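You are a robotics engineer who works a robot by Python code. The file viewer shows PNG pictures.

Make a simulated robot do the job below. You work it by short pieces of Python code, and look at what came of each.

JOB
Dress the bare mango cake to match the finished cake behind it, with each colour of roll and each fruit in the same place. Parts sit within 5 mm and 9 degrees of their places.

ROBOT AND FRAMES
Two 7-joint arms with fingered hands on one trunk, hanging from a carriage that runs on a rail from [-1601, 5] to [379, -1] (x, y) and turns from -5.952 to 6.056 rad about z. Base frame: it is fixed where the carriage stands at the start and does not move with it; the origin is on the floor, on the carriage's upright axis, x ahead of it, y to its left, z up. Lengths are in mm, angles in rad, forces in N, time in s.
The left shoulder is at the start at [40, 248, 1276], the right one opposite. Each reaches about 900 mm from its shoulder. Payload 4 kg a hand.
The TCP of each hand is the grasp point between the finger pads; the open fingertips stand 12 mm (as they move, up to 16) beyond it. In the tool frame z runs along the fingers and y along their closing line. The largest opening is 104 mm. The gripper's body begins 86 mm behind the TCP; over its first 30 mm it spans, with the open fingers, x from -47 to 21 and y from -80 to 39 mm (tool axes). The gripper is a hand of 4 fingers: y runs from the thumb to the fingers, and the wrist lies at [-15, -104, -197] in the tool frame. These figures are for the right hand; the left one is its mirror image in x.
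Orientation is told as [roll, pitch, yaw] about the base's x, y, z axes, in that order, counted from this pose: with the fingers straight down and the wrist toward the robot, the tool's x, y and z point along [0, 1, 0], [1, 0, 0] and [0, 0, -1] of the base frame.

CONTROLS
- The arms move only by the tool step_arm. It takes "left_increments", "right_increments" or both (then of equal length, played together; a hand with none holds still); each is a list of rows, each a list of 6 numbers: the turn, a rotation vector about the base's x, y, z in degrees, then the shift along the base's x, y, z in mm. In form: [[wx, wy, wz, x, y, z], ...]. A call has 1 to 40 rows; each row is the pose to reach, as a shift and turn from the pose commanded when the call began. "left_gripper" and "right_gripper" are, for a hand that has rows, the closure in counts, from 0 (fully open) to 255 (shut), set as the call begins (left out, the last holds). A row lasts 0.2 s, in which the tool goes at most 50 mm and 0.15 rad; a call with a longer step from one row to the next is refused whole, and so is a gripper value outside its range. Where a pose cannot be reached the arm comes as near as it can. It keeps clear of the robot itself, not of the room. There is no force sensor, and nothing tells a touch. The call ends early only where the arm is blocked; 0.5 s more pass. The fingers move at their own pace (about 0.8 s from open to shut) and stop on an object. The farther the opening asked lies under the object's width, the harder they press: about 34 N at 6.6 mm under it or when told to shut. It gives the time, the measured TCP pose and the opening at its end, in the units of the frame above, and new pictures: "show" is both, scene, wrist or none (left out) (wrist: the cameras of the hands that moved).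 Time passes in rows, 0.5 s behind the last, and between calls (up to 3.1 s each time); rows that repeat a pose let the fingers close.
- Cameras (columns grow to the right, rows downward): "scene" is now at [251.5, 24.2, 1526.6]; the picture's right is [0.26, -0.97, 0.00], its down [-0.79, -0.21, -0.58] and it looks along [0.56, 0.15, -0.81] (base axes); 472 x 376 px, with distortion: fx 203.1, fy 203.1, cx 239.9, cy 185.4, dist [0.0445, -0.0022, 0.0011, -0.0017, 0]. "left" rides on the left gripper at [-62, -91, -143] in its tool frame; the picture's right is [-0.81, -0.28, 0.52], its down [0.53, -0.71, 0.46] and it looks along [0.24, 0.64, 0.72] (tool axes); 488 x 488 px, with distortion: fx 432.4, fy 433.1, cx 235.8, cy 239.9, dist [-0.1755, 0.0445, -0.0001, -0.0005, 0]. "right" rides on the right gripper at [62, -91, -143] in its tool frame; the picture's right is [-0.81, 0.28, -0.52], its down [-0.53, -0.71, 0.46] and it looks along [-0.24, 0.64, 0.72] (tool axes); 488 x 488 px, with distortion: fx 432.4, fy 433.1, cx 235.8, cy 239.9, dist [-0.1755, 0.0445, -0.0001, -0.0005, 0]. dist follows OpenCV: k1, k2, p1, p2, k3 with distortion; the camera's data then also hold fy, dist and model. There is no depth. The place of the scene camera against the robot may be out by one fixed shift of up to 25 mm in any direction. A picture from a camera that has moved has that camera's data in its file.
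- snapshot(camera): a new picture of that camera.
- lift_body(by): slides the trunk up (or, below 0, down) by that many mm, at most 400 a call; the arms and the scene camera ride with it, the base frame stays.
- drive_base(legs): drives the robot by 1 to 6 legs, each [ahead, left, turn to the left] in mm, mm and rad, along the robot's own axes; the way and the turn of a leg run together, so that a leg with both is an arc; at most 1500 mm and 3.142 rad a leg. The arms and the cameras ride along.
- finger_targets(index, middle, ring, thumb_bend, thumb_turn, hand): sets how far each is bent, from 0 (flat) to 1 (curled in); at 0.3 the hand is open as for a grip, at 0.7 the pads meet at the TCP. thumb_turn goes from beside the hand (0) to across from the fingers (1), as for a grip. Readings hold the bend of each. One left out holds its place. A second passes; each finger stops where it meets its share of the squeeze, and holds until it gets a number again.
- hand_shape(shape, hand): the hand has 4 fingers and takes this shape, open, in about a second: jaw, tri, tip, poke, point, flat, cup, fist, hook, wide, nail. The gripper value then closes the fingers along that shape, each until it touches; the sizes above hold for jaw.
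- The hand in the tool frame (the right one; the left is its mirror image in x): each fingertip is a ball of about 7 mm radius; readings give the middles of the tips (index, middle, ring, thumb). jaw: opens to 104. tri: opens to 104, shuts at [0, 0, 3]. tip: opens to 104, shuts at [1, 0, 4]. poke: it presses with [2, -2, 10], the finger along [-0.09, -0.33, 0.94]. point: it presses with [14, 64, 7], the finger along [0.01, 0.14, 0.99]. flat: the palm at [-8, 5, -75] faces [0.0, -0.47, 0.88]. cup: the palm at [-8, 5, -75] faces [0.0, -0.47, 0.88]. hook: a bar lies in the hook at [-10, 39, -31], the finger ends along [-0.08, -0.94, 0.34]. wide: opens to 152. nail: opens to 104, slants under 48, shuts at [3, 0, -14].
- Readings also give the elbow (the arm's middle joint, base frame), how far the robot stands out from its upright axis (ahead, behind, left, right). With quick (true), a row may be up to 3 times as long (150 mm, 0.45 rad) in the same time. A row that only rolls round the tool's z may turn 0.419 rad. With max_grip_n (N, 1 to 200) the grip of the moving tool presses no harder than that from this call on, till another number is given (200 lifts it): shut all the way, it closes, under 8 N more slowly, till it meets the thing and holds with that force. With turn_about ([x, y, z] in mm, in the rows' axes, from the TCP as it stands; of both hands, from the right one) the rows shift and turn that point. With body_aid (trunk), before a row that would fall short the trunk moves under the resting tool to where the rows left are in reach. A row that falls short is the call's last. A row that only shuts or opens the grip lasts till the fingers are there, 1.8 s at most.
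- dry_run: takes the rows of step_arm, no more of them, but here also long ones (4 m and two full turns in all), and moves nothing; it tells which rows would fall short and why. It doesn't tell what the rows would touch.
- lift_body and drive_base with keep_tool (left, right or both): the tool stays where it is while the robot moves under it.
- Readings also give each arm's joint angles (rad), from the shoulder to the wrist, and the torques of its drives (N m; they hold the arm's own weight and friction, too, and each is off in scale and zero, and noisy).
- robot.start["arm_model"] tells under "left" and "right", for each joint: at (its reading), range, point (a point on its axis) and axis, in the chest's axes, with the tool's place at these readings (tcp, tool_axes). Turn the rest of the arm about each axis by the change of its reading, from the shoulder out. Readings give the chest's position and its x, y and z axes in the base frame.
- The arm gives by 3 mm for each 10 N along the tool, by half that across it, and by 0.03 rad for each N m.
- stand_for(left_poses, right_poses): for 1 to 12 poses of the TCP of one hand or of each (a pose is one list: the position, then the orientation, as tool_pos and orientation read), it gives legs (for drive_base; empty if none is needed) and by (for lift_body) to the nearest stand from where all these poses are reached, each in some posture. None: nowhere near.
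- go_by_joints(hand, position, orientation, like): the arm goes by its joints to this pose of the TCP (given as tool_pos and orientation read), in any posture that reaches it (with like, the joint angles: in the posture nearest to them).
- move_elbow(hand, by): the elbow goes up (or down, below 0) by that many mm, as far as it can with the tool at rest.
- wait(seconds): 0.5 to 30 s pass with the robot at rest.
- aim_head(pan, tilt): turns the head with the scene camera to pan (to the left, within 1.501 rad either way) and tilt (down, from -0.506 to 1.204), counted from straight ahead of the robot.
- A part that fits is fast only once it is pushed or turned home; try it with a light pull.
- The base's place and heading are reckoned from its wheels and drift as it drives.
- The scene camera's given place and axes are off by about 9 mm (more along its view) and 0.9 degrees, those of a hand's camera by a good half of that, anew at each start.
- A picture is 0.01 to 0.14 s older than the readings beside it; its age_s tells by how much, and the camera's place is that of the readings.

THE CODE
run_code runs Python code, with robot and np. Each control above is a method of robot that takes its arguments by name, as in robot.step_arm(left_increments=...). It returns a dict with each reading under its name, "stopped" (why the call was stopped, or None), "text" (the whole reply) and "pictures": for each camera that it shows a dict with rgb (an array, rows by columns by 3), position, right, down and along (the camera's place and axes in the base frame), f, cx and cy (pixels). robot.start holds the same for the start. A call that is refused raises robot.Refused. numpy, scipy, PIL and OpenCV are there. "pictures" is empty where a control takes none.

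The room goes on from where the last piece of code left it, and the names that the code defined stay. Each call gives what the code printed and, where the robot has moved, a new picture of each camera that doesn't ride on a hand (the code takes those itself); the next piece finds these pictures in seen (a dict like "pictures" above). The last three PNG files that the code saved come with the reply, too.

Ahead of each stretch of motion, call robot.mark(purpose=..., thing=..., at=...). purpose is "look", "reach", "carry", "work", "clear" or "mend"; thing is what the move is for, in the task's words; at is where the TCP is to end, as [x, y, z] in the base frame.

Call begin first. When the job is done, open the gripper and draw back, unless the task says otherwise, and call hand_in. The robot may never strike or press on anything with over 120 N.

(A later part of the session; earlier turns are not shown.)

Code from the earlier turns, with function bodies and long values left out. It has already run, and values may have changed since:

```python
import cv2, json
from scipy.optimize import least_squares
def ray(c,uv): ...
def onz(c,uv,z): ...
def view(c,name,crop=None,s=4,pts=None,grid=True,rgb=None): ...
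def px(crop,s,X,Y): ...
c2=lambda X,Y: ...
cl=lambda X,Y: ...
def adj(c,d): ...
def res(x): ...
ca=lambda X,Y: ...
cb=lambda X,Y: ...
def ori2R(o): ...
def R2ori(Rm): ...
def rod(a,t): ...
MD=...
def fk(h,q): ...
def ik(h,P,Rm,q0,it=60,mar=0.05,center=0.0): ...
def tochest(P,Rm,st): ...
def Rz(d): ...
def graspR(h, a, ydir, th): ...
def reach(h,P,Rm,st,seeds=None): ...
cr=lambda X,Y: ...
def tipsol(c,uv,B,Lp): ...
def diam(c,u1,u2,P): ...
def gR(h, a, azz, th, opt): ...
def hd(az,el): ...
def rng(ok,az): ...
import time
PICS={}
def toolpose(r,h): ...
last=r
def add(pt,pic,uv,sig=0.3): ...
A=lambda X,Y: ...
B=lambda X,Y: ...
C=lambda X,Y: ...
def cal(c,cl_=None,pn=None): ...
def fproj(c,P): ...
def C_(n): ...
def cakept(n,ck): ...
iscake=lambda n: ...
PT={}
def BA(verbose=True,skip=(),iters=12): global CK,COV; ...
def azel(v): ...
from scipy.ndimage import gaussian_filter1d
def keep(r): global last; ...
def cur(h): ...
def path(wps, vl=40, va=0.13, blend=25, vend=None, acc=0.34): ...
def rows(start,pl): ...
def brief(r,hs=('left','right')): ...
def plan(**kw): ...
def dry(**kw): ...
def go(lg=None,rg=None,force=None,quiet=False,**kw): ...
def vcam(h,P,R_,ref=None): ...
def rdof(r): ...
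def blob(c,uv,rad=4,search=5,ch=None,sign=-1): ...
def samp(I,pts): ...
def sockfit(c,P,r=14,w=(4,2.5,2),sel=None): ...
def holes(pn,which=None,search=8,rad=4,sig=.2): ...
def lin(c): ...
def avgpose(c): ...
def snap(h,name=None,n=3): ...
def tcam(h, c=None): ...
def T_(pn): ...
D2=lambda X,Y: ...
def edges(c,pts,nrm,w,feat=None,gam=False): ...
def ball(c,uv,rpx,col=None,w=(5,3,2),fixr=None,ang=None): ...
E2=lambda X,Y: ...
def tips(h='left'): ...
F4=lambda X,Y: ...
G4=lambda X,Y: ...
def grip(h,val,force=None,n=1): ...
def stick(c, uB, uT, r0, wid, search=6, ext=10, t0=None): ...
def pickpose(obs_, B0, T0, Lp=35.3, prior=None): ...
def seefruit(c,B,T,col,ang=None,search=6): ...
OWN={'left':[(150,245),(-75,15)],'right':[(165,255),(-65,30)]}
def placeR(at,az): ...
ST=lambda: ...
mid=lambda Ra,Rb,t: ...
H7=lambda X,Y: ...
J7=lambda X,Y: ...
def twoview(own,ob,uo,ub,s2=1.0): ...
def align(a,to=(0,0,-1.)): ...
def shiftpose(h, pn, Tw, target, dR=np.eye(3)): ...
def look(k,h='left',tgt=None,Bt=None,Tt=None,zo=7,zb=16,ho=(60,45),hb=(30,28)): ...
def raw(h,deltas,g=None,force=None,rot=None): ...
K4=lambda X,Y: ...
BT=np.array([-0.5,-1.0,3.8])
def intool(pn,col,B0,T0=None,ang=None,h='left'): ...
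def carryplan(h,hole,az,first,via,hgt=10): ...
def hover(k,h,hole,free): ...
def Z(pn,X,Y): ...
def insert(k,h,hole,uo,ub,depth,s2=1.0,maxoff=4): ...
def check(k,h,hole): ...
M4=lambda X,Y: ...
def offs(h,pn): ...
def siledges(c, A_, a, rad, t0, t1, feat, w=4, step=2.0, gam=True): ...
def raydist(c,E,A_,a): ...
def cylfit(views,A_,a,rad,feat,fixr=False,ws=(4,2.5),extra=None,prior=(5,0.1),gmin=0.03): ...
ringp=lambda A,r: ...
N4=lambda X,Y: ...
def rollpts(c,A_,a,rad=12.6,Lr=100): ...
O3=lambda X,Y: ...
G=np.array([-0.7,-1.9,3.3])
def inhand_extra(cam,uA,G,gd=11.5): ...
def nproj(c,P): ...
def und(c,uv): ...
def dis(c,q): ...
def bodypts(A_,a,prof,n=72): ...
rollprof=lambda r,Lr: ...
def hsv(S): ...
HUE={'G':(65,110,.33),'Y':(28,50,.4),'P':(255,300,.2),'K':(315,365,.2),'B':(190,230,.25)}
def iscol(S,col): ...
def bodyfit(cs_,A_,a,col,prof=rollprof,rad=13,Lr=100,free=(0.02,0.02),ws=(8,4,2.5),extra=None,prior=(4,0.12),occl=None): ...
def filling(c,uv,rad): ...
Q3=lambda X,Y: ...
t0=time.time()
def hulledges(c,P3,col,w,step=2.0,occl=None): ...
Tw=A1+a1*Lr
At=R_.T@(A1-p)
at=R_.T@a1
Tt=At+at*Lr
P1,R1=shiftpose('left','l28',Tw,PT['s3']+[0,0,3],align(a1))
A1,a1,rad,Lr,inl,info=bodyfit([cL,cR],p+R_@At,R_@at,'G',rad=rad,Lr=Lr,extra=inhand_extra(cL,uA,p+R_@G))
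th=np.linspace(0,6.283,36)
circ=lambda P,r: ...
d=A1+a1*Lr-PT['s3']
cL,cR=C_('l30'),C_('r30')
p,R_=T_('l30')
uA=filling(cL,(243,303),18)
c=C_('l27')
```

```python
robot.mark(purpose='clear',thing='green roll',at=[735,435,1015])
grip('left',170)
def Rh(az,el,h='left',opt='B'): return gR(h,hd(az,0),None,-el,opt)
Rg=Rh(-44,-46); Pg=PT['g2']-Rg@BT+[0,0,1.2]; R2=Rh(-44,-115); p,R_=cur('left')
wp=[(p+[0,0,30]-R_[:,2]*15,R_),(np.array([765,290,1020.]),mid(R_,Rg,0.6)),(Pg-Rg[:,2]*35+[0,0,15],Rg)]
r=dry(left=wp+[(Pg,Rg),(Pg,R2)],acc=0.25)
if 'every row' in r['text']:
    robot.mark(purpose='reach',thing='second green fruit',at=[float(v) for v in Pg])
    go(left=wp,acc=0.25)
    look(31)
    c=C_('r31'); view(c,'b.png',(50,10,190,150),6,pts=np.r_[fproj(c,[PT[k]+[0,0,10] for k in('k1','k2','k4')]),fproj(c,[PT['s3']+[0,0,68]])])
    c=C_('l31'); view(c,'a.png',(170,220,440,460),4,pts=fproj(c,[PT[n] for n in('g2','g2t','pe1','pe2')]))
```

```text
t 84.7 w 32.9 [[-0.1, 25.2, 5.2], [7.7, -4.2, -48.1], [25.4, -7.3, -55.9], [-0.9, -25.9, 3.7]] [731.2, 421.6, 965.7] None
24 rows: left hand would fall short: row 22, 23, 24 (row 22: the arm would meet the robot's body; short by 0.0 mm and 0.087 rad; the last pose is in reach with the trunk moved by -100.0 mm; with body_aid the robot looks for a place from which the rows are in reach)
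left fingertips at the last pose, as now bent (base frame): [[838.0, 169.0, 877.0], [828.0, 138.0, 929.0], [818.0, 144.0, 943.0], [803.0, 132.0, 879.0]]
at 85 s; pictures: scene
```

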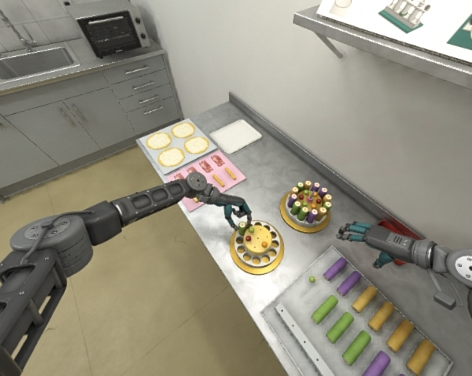

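```python
for Bn,az in (([800,225,871.8],-60),([690,222,871.8],-44),([830,150,879.5],-70)):
    R2=Rh(az,-115); P2=np.array(Bn)-R2@BT; R3=Rh(az-8,-62)
    r=dry(left=wp+[(Pg,Rg),((Pg+P2)/2+[0,0,25],mid(Rg,R2,.5)),(P2,R2),(P2,R3)],acc=0.4,vl=48,va=0.145)
```

```text
26 rows: every row is in reach
left fingertips at the last pose, as now bent (base frame): [[825.0, 231.0, 871.0], [786.0, 250.0, 914.0], [776.0, 266.0, 913.0], [777.0, 213.0, 872.0]]
26 rows: every row is in reach
left fingertips at the last pose, as now bent (base frame): [[712.0, 235.0, 871.0], [670.0, 242.0, 914.0], [656.0, 255.0, 913.0], [671.0, 204.0, 872.0]]
26 rows: every row is in reach
left fingertips at the last pose, as now bent (base frame): [[856.0, 152.0, 878.0], [821.0, 177.0, 921.0], [814.0, 195.0, 920.0], [806.0, 142.0, 880.0]]
at 85 s; pictures: scene
```

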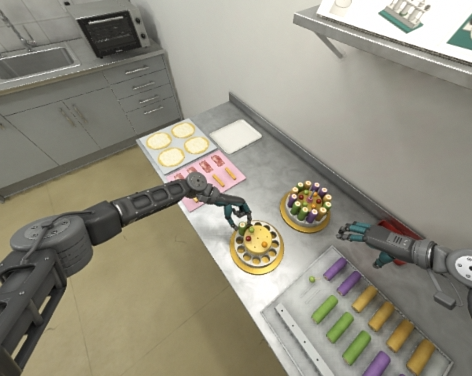

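```python
robot.mark(purpose='reach',thing='second green fruit',at=[float(v) for v in Pg])
go(left=wp,acc=0.25,lg=184 if 0 else None)
look(31)
c=C_('r31'); view(c,'b.png',(50,10,190,150),6,pts=np.r_[fproj(c,[PT[k]+[0,0,10] for k in('k1','k2','k4')]),fproj(c,[PT['s3']+[0,0,68]])])
c=C_('l31'); view(c,'a.png',(170,220,440,460),4,pts=fproj(c,[PT[n] for n in('g2','g2t','pe1','pe2')]))
```

```text
left [805.1 164.8 923.3] [-0.77, -0.004, 0.802] w 32.9 elbow [292.4, 308.4, 1063.9] q [0.22, 0.216, -1.009, 1.688, -0.197, -0.768, 1.632]
t 88.8 chest z 1376.1 stopped None
 err left [ 0.23 -2.39  0.75] [ 0.08 -0.24 -0.05] None
 note: ["left joints allow a turn about the tool's z of: [5.934, -0.873]"]
at 89 s; pictures: scene, b.png, a.png
```

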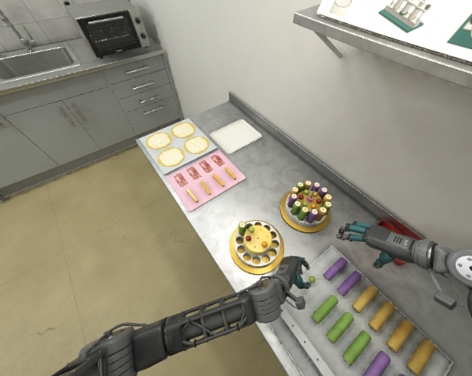

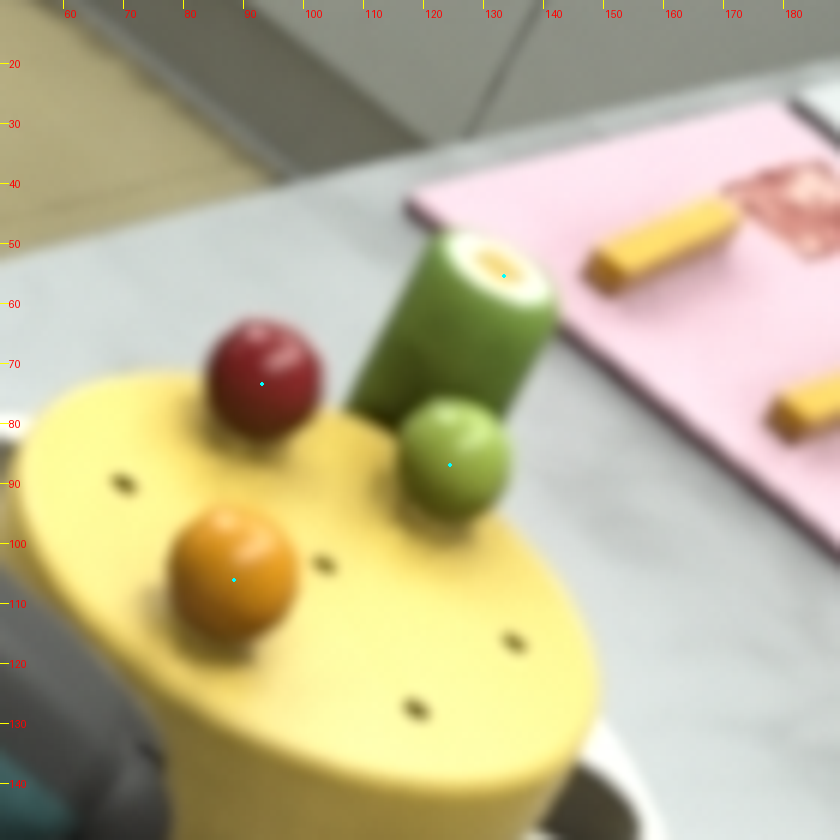

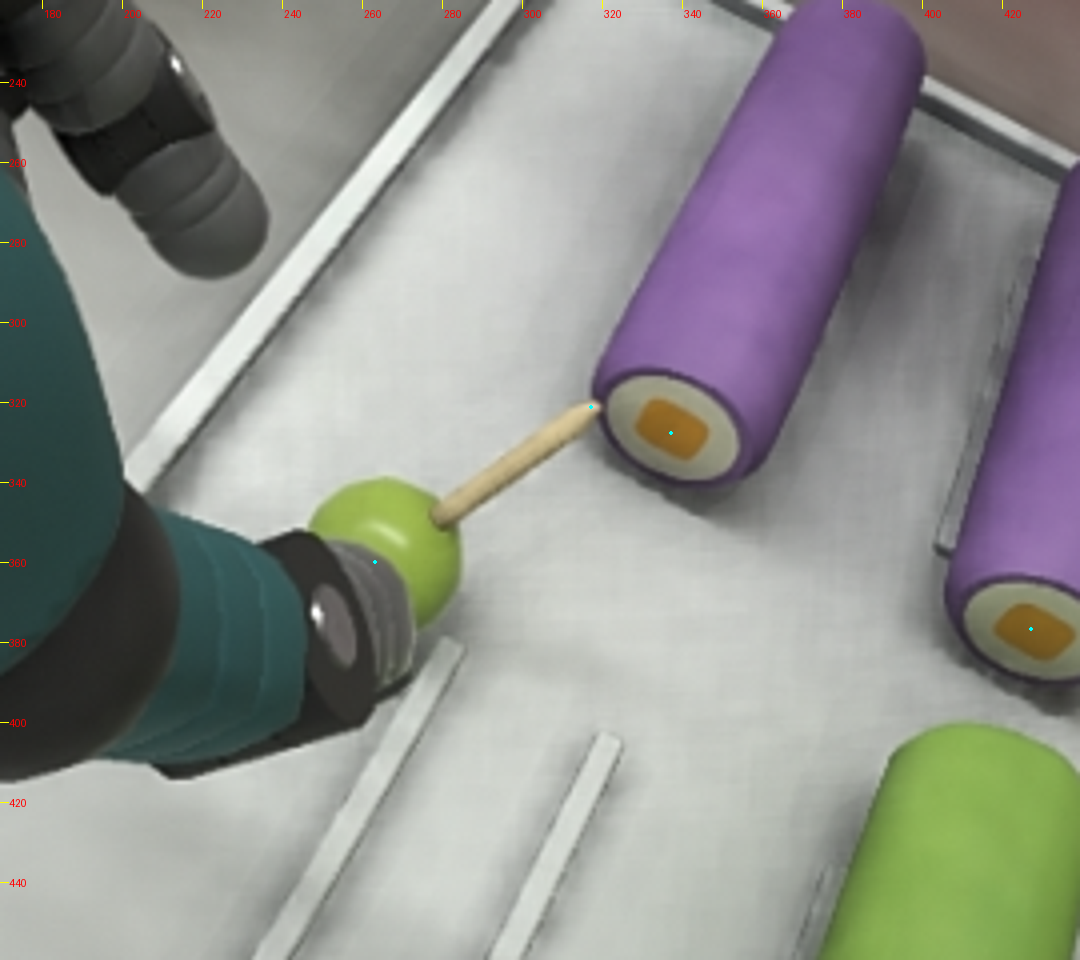

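```python
P4=lambda X,Y:px((170,220),4,X,Y)
add('g2t','l31',P4(602,403),.6); add('pe1','l31',P4(672,429),.4); add('pe2','l31',P4(1034,632),.4)
u,al,E=ball(C_('l31'),P4(380,557),20,'g',ang=[(-150,40)]); add('g2','l31',u,.5); BA(1)
off,dRo=offs('left','l31'); Pg=PT['g2']-Rg@BT+[0,0,1.0]
go(left=[(Pg+off-Rg[:,2]*10+[0,0,8],dRo@Rg),(Pg+off,dRo@Rg)],vl=20,vend=0.18,blend=6,lg=186)
snap('left','l32'); c=C_('l32'); u,Bt,E=intool('l32','g',PT['g2'])
view(c,'a.png',(170,220,400,430),4.5,pts=np.r_[E[::2],fproj(c,np.r_[[PT[n] for n in('g2','g2t','pe1')],tips()[[0,3]]])])
```

```text
left [ 0.82  2.54  2.59  0.24 -0.11 -0.14] sd [0.27 0.23 0.38 0.05 0.05 0.05]
right [ 0.97  2.51 -4.53  0.03 -0.04  0.39] sd [0.62 0.61 0.56 0.07 0.08 0.06]
cake [748.77 354.26  32.4  942.41  33.93 904.47  65.98] sd [0.26 0.2  0.07 0.31 0.05 0.33 0.11] chi2 233 dof 613 stand [ 0.36 -1.03 -0.04]
l31 n 4 rms 0.51 pn [-0.41  0.29 -0.23 -0.    0.02  0.02] []
left [823.  152.7 883.1] [-0.769, 0.005, 0.801] w 25.8 elbow [310.5, 290.0, 1066.1] q [0.234, 0.131, -1.025, 1.501, -0.262, -0.668, 1.684]
t 90.5 chest z 1376.3 stopped None
 err left [-0.09  3.11  0.09] [-0.29  0.19 -0.1 ] None
 note: ["left joints allow a turn about the tool's z of: [5.934, -0.698]"]
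ball px [239.01 325.64] dist by size 180.0 by map 180.5 in tool [ 0.06 -2.41  5.12] 62
at 90 s; pictures: scene, a.png
```

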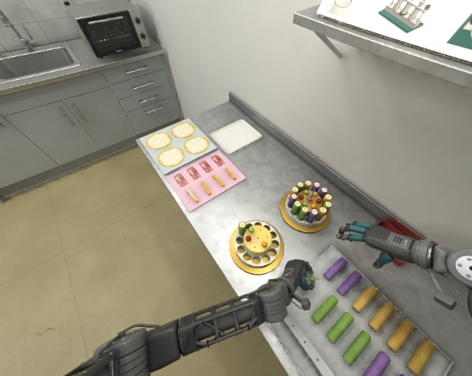

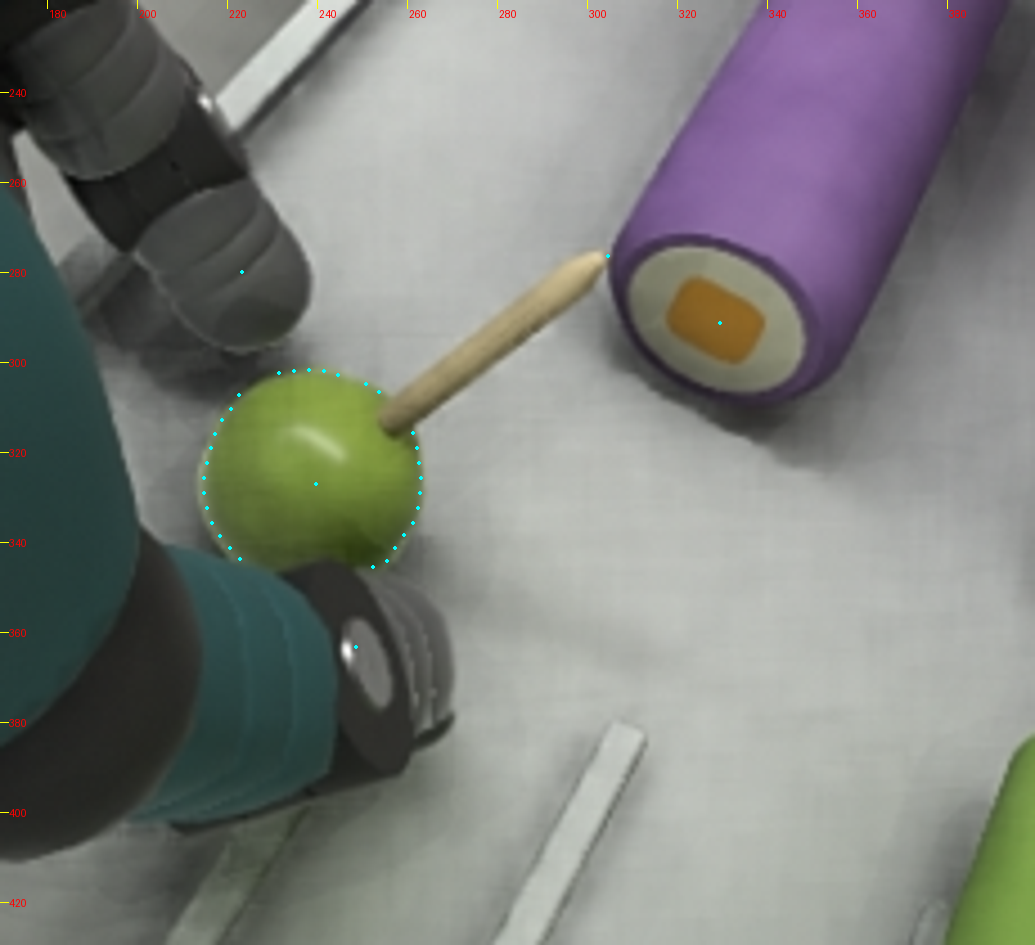

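```python
grip('left',255,6)
snap('left','l33'); u,Bt,E=intool('l33','g',PT['g2'],ang=[(150,245),(-120,-60),(-10,15)])
p,R_=cur('left'); off,dRo=offs('left','l32')
if abs(u[0]-238.5)<3.5 and abs(u[1]-324)<5:
    Bn=np.array([831,155,879.3]); R2=Rh(-70,-114); P2=Bn-R2@Bt+off
    robot.mark(purpose='work',thing='second green fruit',at=[float(v) for v in P2])
    go(left=[(p+[0,0,10],mid(R_,R2,.1)),(P2+[0,0,10],mid(R_,R2,.9)),(P2,R2)],vl=20,va=0.13,blend=6,vend=0.2)
    grip('left',180)
    snap('left','l34'); c=C_('l34'); u,Bt,E=intool('l34','g',Bn); Bo=onz(c,u,878.8)[0]; print(Bo)
    view(c,'a.png',(170,220,400,430),4.5,pts=np.r_[E[::2],fproj(c,np.r_[[PT['pe1']],tips()[[0,3]]])])
```

```text
t 91.8 w 13.9 [[-1.1, 9.8, 4.1], [9.5, -3.9, -51.1], [25.2, -6.9, -59.6], [-0.5, -20.5, 3.3]] [822.5, 150.9, 882.2] None
ball px [240.55 328.57] dist by size 182.0 by map 180.1 in tool [ 0.   -3.72  5.57] 30
left [835.7 154.1 884. ] [0.423, 0.002, 0.351] w 11.2 elbow [485.2, 259.5, 1155.5] q [0.757, -0.253, -1.536, 1.044, -0.002, -1.431, 1.037]
t 94.9 chest z 1375.8 stopped None
 err left [1.23 1.22 0.28] [0.18 0.19 0.11] None
 note: ["left joints allow a turn about the tool's z of: [1.571, -0.175]"]
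t 96.2 w 30.9 [[-1.7, 22.8, 3.9], [8.8, -3.6, -49.4], [24.9, -7.1, -55.8], [0.9, -23.5, 3.4]] [834.1, 154.3, 882.2] None
ball px [238.69 330.41] dist by size 180.4 by map 179.7 in tool [ 0.84 -4.34  5.06] 57
[828.65 154.85 878.8 ]
at 96 s; pictures: scene, a.png
```

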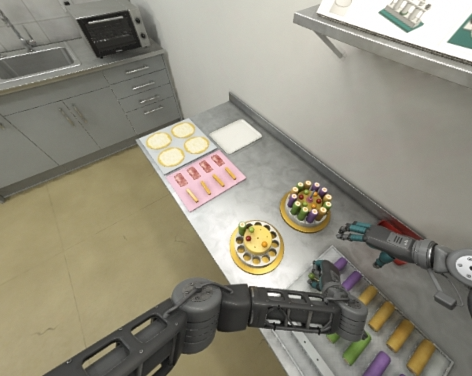

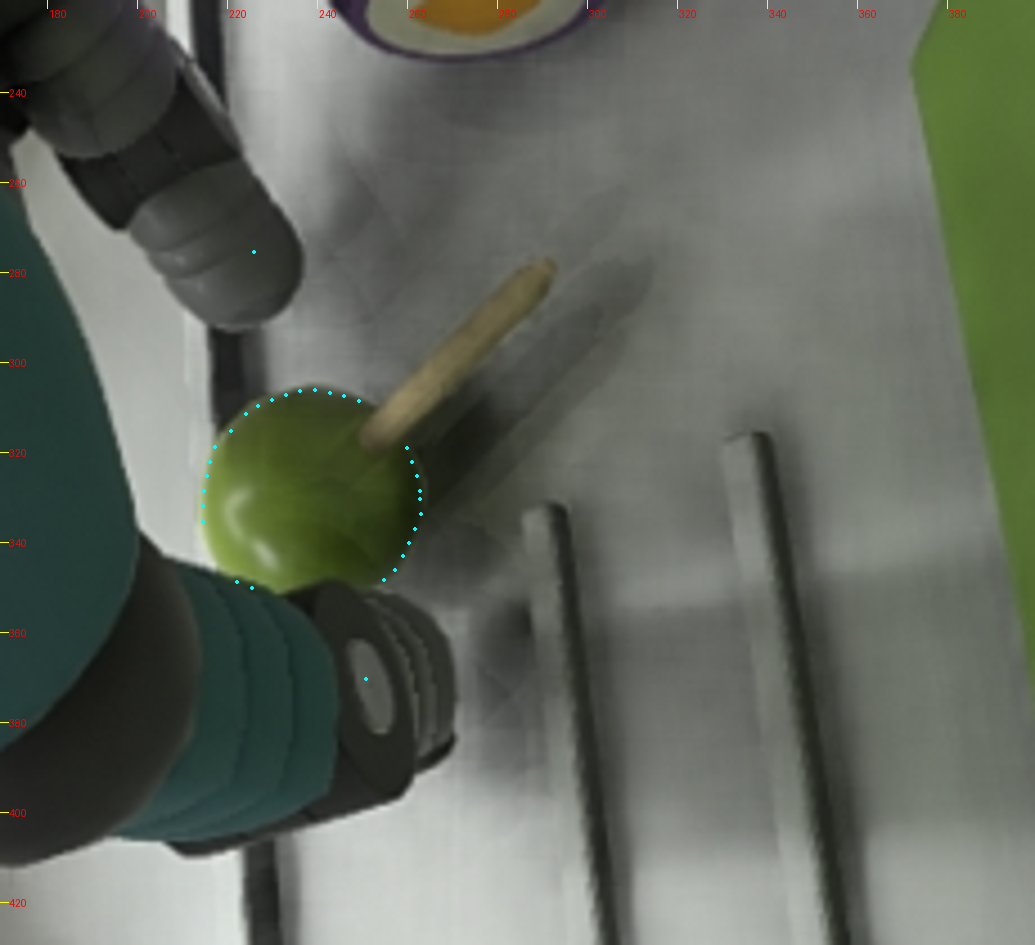

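```python
so=tipsol(c,F4(554,261),Bo,36.0); print(so, tipsol(c,F4(371,437),Bo,10.0))
To=so[0][2]; az_,el_,_=azel(To-Bo)
Rg=Rz(-6)@gR('left',To-Bo,None,50 if el_>-8 else 47,'B'); print(azel(Rg[:,2])); off,dRo=offs('left','l34'); Pg=Bo-Rg@BT+[0,0,0.4]
p,R_=cur('left')
if -20<el_<8:
    robot.mark(purpose='reach',thing='second green fruit',at=[float(v) for v in Pg])
    go(left=[((p+Pg+off)/2+[0,0,3],mid(R_,Rg,.5)),(Pg+off,dRo@Rg)],vl=20,blend=10)
    look(35); c=C_('l35'); u,Bt,E=intool('l35','g',Bo)
    view(c,'a.png',(170,220,400,430),4.5,pts=np.r_[E[::2],fproj(c,np.r_[[Bo,To,PT['pe1']],tips()[[0,3]]])])
    c=C_('r35'); view(c,'b.png',(0,260,90,380),7,pts=fproj(c,[Bo,To]))
```

```text
[(np.float64(-72.0), np.float64(-0.0), array([839.9, 120.7, 878.6]), np.float64(36.0)), (np.float64(-22.0), np.float64(-45.0), array([852.4, 145.1, 853.6]), np.float64(36.0))] [(np.float64(-71.0), np.float64(1.0), array([831.9, 145.4, 878.9]), np.float64(10.0)), (np.float64(-1.0), np.float64(-49.0), array([835.2, 154.7, 871.3]), np.float64(10.0))]
[-77.8, -50.3, 1.0]
left [829.7 158.1 883.5] [-0.692, -0.009, 0.22] w 30.3 elbow [385.7, 392.9, 1134.8] q [0.698, 0.262, -1.382, 1.33, 0.841, -0.407, 0.838]
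t 99.0 chest z 1375.8 stopped None
 err left [ 0.37 -0.03  2.33] [ 0.01 -0.57  0.36] None
 note: ["left joints allow a turn about the tool's z of: [0.0, -1.745]"]
ball px [234.74 323.4 ] dist by size 181.8 by map 181.5 in tool [ 1.4  -0.65  4.76] 79
at 99 s; pictures: scene, a.png, b.png
```

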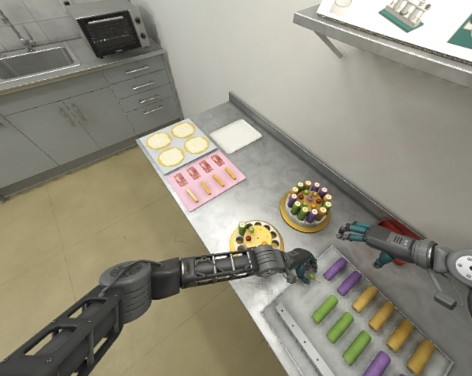

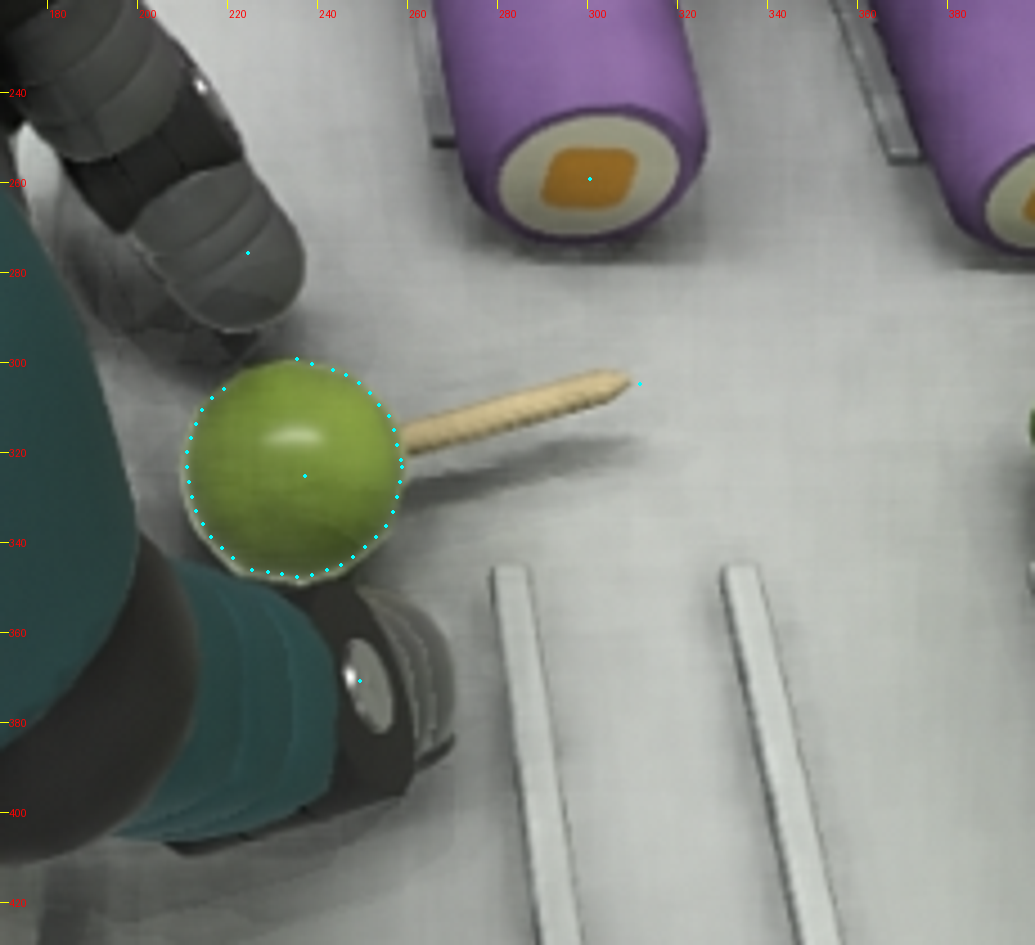

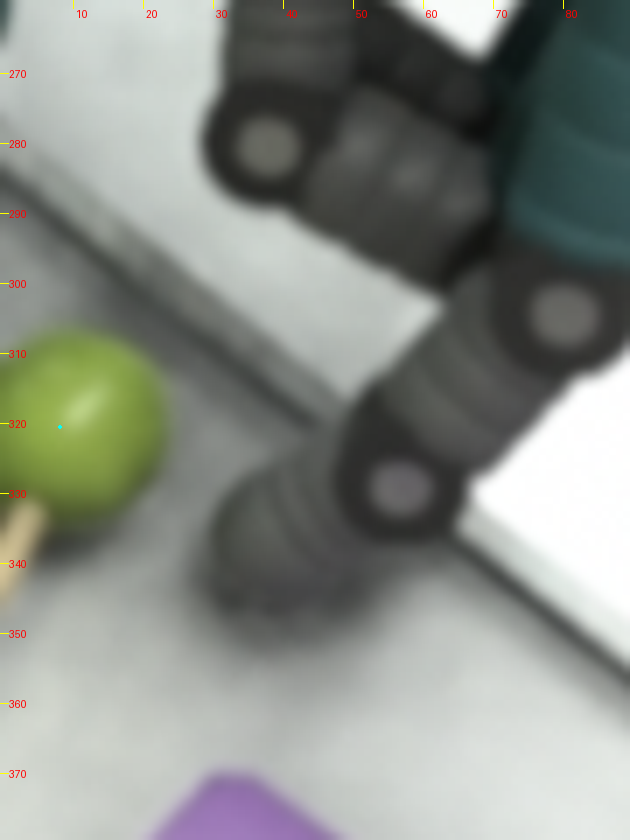

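```python
p,R_=cur('left'); raw('left',[R_@np.array([1.7,0.2,0.9])]); grip('left',255,6)
snap('left','l36'); u,Bt,E=intool('l36','g',Bo,ang=OWN['left'])
t=tcam('left'); Bt=t['position']+ray(t,u)[0]*179.8
a0=R_.T@(To-Bo)/36; Tt=Bt+a0*36.2
view(PICS['l36'],'c.png',(190,260,350,380),5,pts=np.r_[E[::2],fproj(t,[Bt,Tt])]); at=a0; print(Bt,Tt,at)
if abs(u[0]-238)<3.5 and abs(u[1]-323)<5:
    wp=carryplan('left','k3',96,[0,3,45],[760,240,1010],hgt=7); r=dry(left=wp,vl=34,acc=0.25)
    if 'every row' in r['text']:
        robot.mark(purpose='carry',thing='second green fruit',at=[float(v) for v in wp[-1][0]-[0,0,29]])
        go(left=wp,vl=34,acc=0.25,vend=0.14)
        hover(37,'left','k3',['c','k0','k3','k5'])
```

```text
t 99.6 moved [ 0.9  1.  -2.7] w 30.3 None
t 100.9 w 15.0 [[-0.9, 16.4, 4.1], [8.3, -3.8, -50.5], [25.5, -6.7, -60.4], [-0.3, -17.0, 2.8]] [830.5, 158.9, 880.5] None
ball px [236.97 320.  ] dist by size 181.2 by map 179.7 in tool [-0.62 -0.67  3.36] 40
[-0.58 -0.61  3.45] [-28.14   2.93  26.58] [-0.76  0.1   0.64]
18 rows: every row is in reach
left fingertips at the last pose, as now bent (base frame): [[735.0, 336.0, 983.0], [721.0, 300.0, 1028.0], [720.0, 303.0, 1046.0], [703.0, 335.0, 988.0]]
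left [719.7 333.8 987.9] [0.877, 0.103, 0.027] w 14.6 elbow [422.2, 454.8, 1226.6] q [1.094, 0.353, -1.791, 1.866, 0.099, -1.667, 0.703]
t 104.9 chest z 1375.0 stopped None
 err left [-1.34 -0.03 -0.26] [0.26 0.28 0.22] None
 note: ["left joints allow a turn about the tool's z of: [3.142, -1.571]"]
drop k5 l37
left [ 0.81  2.53  2.62  0.23 -0.11 -0.14] sd [0.26 0.23 0.36 0.05 0.05 0.05]
right [ 1.04  2.54 -4.46  0.03 -0.05  0.4 ] sd [0.61 0.6  0.55 0.07 0.08 0.06]
cake [748.77 354.26  32.41 942.37  33.94 904.43  65.98] sd [0.25 0.2  0.07 0.29 0.05 0.32 0.11] chi2 236 dof 627 stand [ 0.37 -1.08 -0.04]
l37 n 3 rms 0.02 pn [ 0.14  0.07  0.24  0.01 -0.01 -0.01] []
r37 n 4 rms 0.13 pn [-0.09  0.11  0.2   0.02  0.04 -0.01] []
predicted tip - hole [-2.1  -0.84  7.32] [142.9, -89.7, 36.2]
l37 (244, 262, 344, 347) 10 tip px [312.59 299.66] at [690.94 381.56]
r37 (50, 65, 90, 99) 24 tip px [70.19 82.99] at [496.48 443.86]
at 105 s; pictures: scene, c.png, a.png, b.png
```

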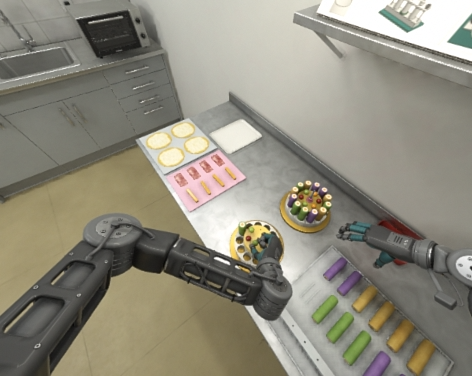

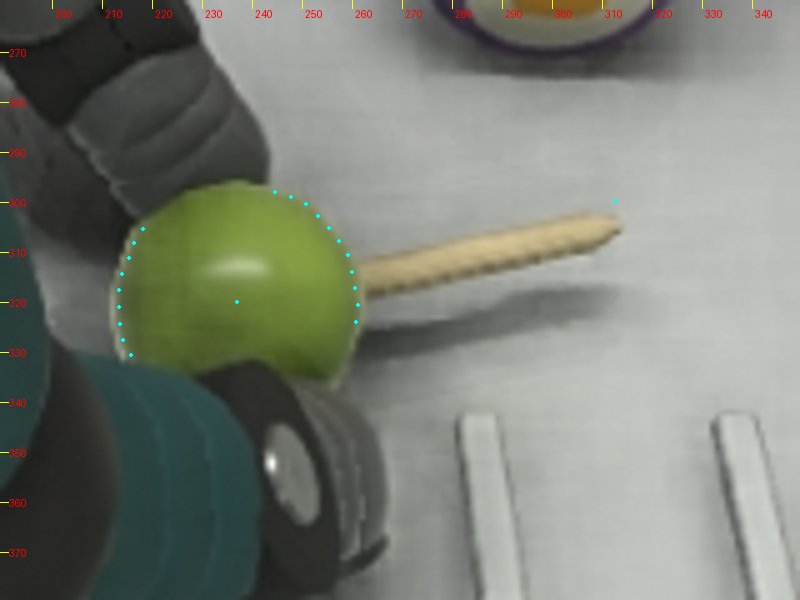

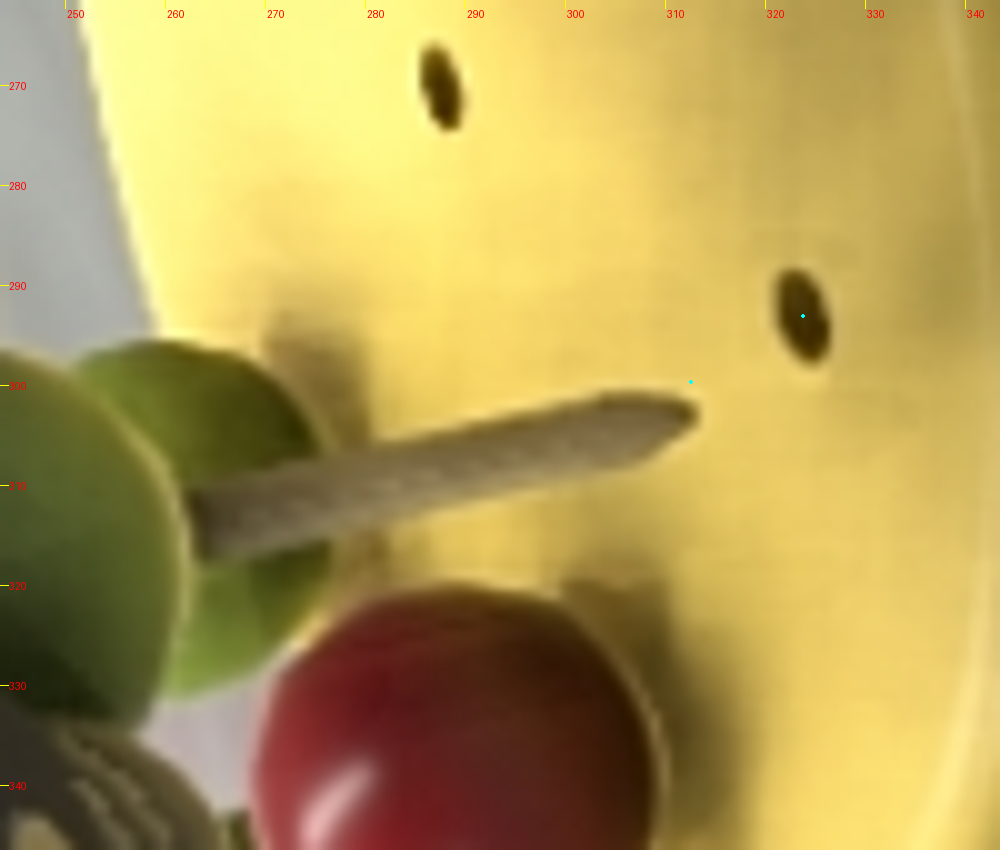

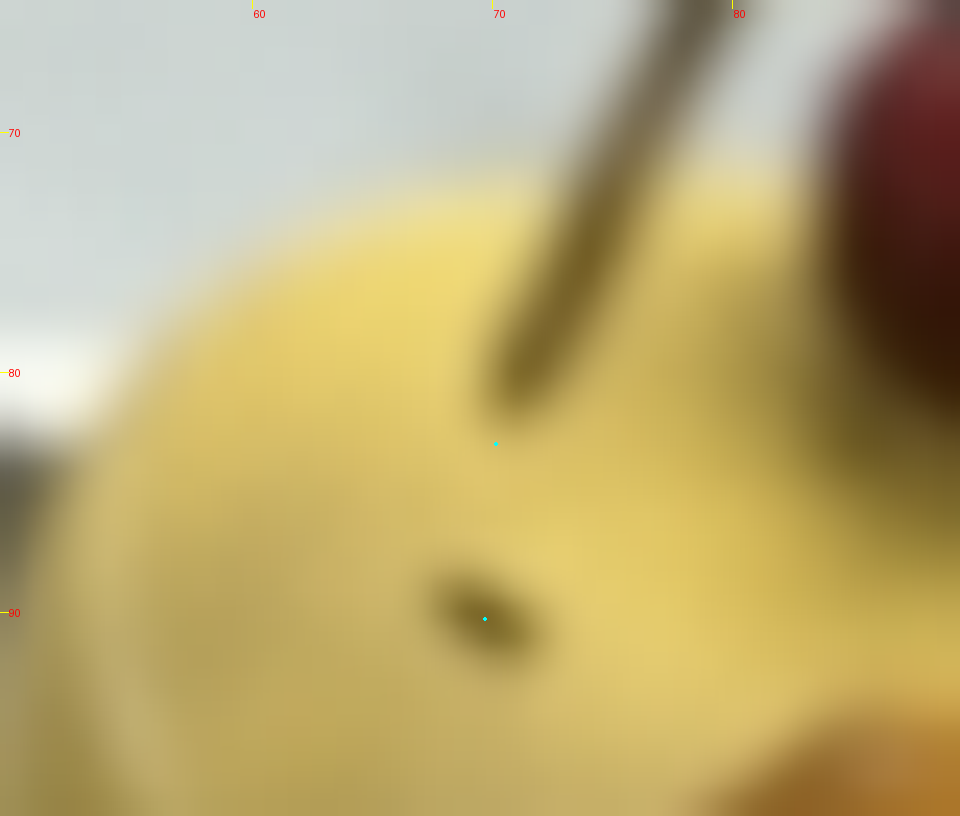

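```python
if insert(37,'left','k3',(700,414),(503,432),9): check(38,'left','k3')
```

```text
tip - hole [-2.89  0.82  6.77] [-0.02  0.01 -0.03  0.04]
t 106.6 moved [  3.2  -2.8 -16.4] w 14.1 None
ball over hole [ 1.93 -3.01 27.12]
at 107 s; pictures: scene, a.png, b.png
```

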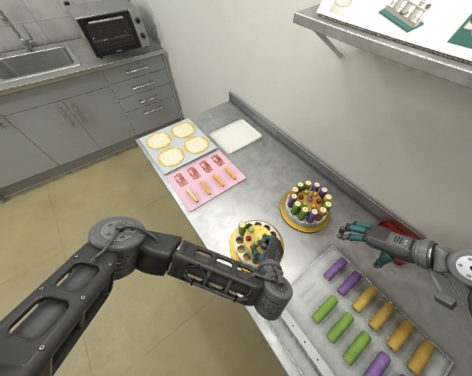

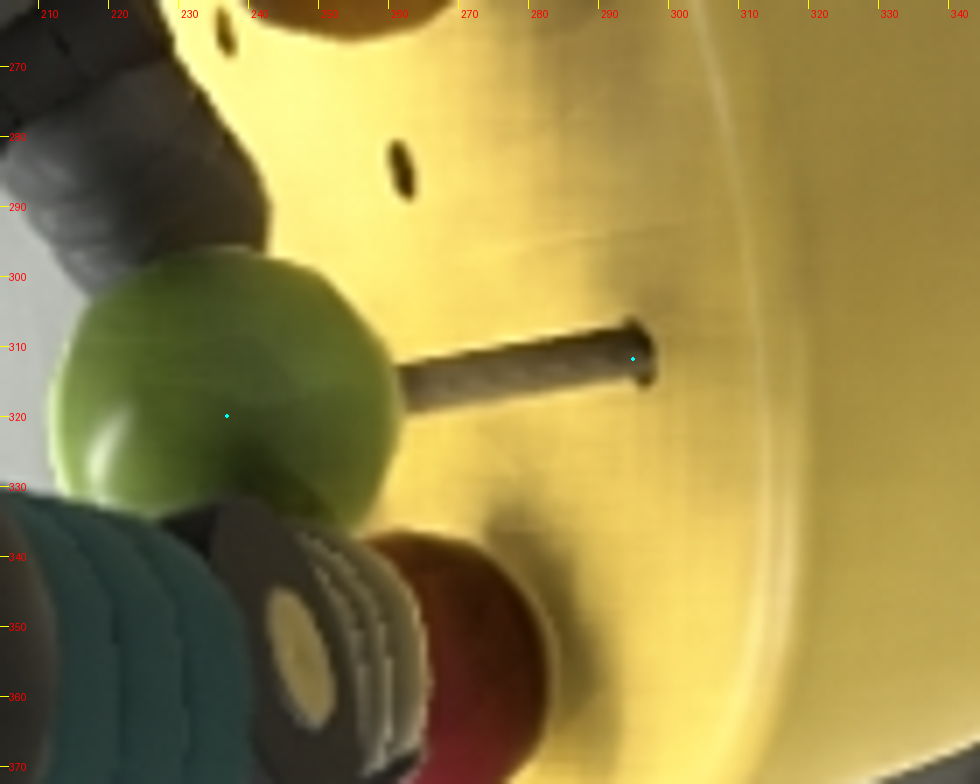

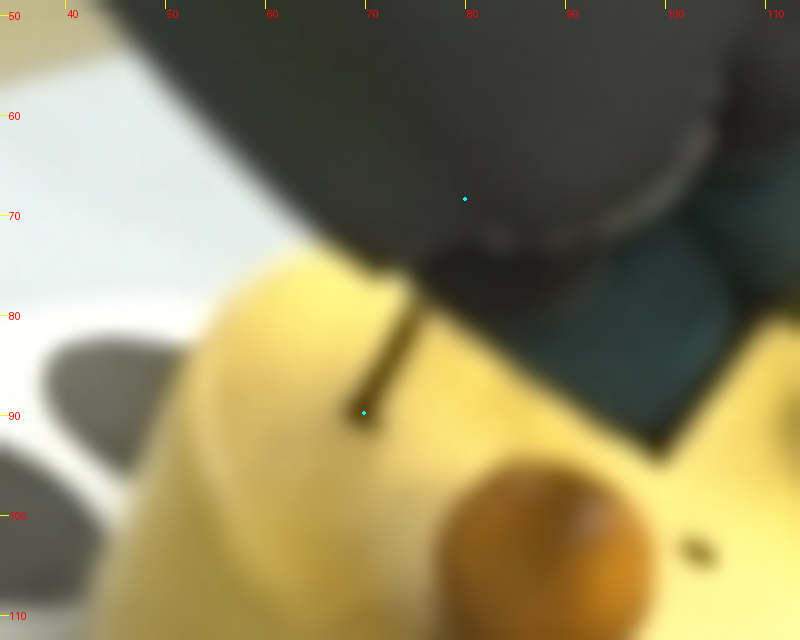

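```python
raw('left',[[-0.8,1.2,-4],[-1.4,2.2,-9],[-1.6,2.5,-13]])
robot.mark(purpose='clear',thing='second green fruit',at=[716,315,1000])
grip('left',194)
def aimpose(h,campos,target,uv,Rstart):
    t=tcam(h); d=ray(t,uv)[0]; v=np.array(target)-campos; v=v/np.linalg.norm(v); R_=align(Rstart@d,v)@Rstart; return campos-R_@t['position'],R_
def wcam(h,P,R_):
    t=tcam(h); o=dict(t); o['position']=P+R_@t['position']
    for k in('right','down','along'): o[k]=R_@t[k]
    return o
cp=PT['c']+hd(130,38)*345
for yaw in(-60,-45,-30):
    Po,Ro=aimpose('left',cp,PT['c']+[0,0,8],(355,180),ori2R([0,0,np.radians(yaw)])); c=wcam('left',Po,Ro); o=reach('left',Po,Ro,ST(),[last['left_joint angles'],MD['left']['at']])
    print(yaw,cp,Po,R2ori(Ro),fproj(c,[PT['s%d'%j]+[0,0,z] for j in(1,7) for z in(0,145)]).round().tolist(),None if o is None else o[0])
Rg=gR('right',hd(20,-15),None,47,'B'); Pg=np.array([635.5,-143,883]); Hc=np.array([800,-290,870.])
for d in(170,120):
    c=wcam('right',Pg-Rg[:,2]*d+[0,20,0],Rg); print(d,c['position'],fproj(c,[PT['r2'],PT['o2'],PT['cb'],PT['ct'],Hc,PT['h5'],PT['h6']]).round().tolist())
for az in(20,33,0):
    Rg=gR('right',hd(az,-15),None,47,'B'); o=reach('right',Pg,Rg,ST(),[last['right_joint angles'],MD['right']['at']]); print(az,None if o is None else (o[0],Rz(37.4)@o[1][3]+[368.6,0,1376]))
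print(PT['o2'],PT['r2'])
```

```text
t 107.7 moved [-0.4  2.6 -7.3] w 16.4 None
t 108.9 w 21.5 [[0.7, 16.2, 4.2], [8.6, -3.8, -53.6], [24.4, -5.7, -60.9], [-1.1, -21.1, 2.8]] [722.0, 333.7, 964.1] None
-60 [ 574.02  562.52 1154.77] [ 707.91  514.47 1048.5 ] [ 0.13 -0.23 -0.93] [[325.0, 269.0], [204.0, 159.0], [441.0, 159.0], [347.0, 15.0]] [ 1.35  0.89 -1.68  1.36  2.42 -0.91 -1.58]
-45 [ 574.02  562.52 1154.77] [ 700.54  518.3  1038.3 ] [-0.02 -0.23 -0.78] [[310.0, 262.0], [210.0, 132.0], [444.0, 175.0], [378.0, 15.0]] [ 1.31  0.87 -1.64  1.31  2.4  -0.94 -1.42]
-30 [ 574.02  562.52 1154.77] [ 691.74  520.32 1028.72] [-0.17 -0.2  -0.64] [[296.0, 253.0], [220.0, 107.0], [443.0, 191.0], [408.0, 20.0]] [ 1.26  0.86 -1.6   1.27  2.37 -0.98 -1.26]
170 [ 514.4   -65.24 1190.22] [[137.0, 374.0], [61.0, 426.0], [129.0, 303.0], [121.0, 276.0], [122.0, 185.0], [-13.0, 435.0], [38.0, 387.0]]
120 [ 536.46  -57.21 1146.08] [[162.0, 358.0], [76.0, 417.0], [152.0, 278.0], [145.0, 246.0], [138.0, 157.0], [-9.0, 428.0], [50.0, 372.0]]
20 (array([-1.1 ,  0.1 , -0.37,  2.26, -1.1 , -1.4 ,  2.65]), array([ 345.94, -358.02, 1203.22]))
33 (array([-1.1 ,  0.37, -0.45,  2.28, -1.05, -1.4 ,  2.68]), array([ 408.89, -415.48, 1211.2 ]))
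0 (array([ 0.84,  0.67, -2.23,  2.23,  0.75, -1.95, -1.88]), array([ 811.59, -203.13, 1182.35]))
[648.49 -77.83 878.17] [ 635.44 -143.29  874.1 ]
at 109 s; pictures: scene
```

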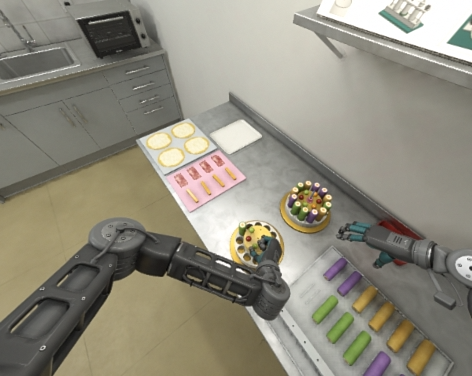

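```python
print(last['text'])
look(39)
view(C_('l39'),'a.png',(130,170,380,420),4,pts=fproj(C_('l39'),[PT[k]+[0,0,10] for k in('k1','k2','k3','k4')]+[PT['c'],PT['k0']]))
view(C_('r39'),'b.png',(0,20,190,220),5,pts=fproj(C_('r39'),[PT[k]+[0,0,10] for k in('k1','k2','k3','k4')]+[PT['c'],PT['k0'],PT['k5']]))
```

```text
t: 108.9
left_tool_pos: [722.0, 333.7, 964.1]
left_orientation: [0.872, 0.086, 0.028]
left_width: 21.5
left_shape: tip
left_bend: [0.63, 0.97, 0.99, 0.61, 1.0]
left_fingertips: [[0.7, 16.2, 4.2], [8.6, -3.8, -53.6], [24.4, -5.7, -60.9], [-1.1, -21.1, 2.8]]
left_joint angles: [1.065, 0.335, -1.82, 1.801, 0.059, -1.62, 0.742]
left_joint torques: [14.62, -0.74, 2.12, 3.24, 0.46, 1.32, 0.19]
left_elbow: [417.7, 449.4, 1215.2]
right_tool_pos: [925.8, 130.0, 1048.9]
right_orientation: [-0.005, -0.196, 1.742]
right_width: 103.7
right_shape: jaw
right_bend: [0.3, 0.3, 0.3, 0.3, 0.97]
right_fingertips: [[6.1, 58.0, 2.6], [-10.8, 59.2, 4.0], [-27.3, 59.2, -0.2], [-0.1, -59.2, 1.8]]
right_joint angles: [0.271, 0.696, -0.209, 1.792, 1.344, -1.25, -0.784]
right_joint torques: [11.62, 6.87, 6.54, 6.05, 0.66, 0.55, 0.06]
right_elbow: [752.8, -277.0, 1141.9]
left joints allow a turn about the tool's z of: [2.967, -1.571]
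trunk travel left (down, up): [-498.0, 265.0]
robot x, y, heading: [368.2, -1.1, 0.651]
stands out: [585.0, 94.0, 391.0, 530.0]
chest position: [368.0, -0.5, 1377.4]
chest axes: [[0.7945, 0.6073, 0.0003], [-0.6073, 0.7945, 0.0003], [-0.0001, -0.0005, 1.0]]
head pan, tilt: [0.258, 0.949]
at 109 s; pictures: a.png, b.png
```

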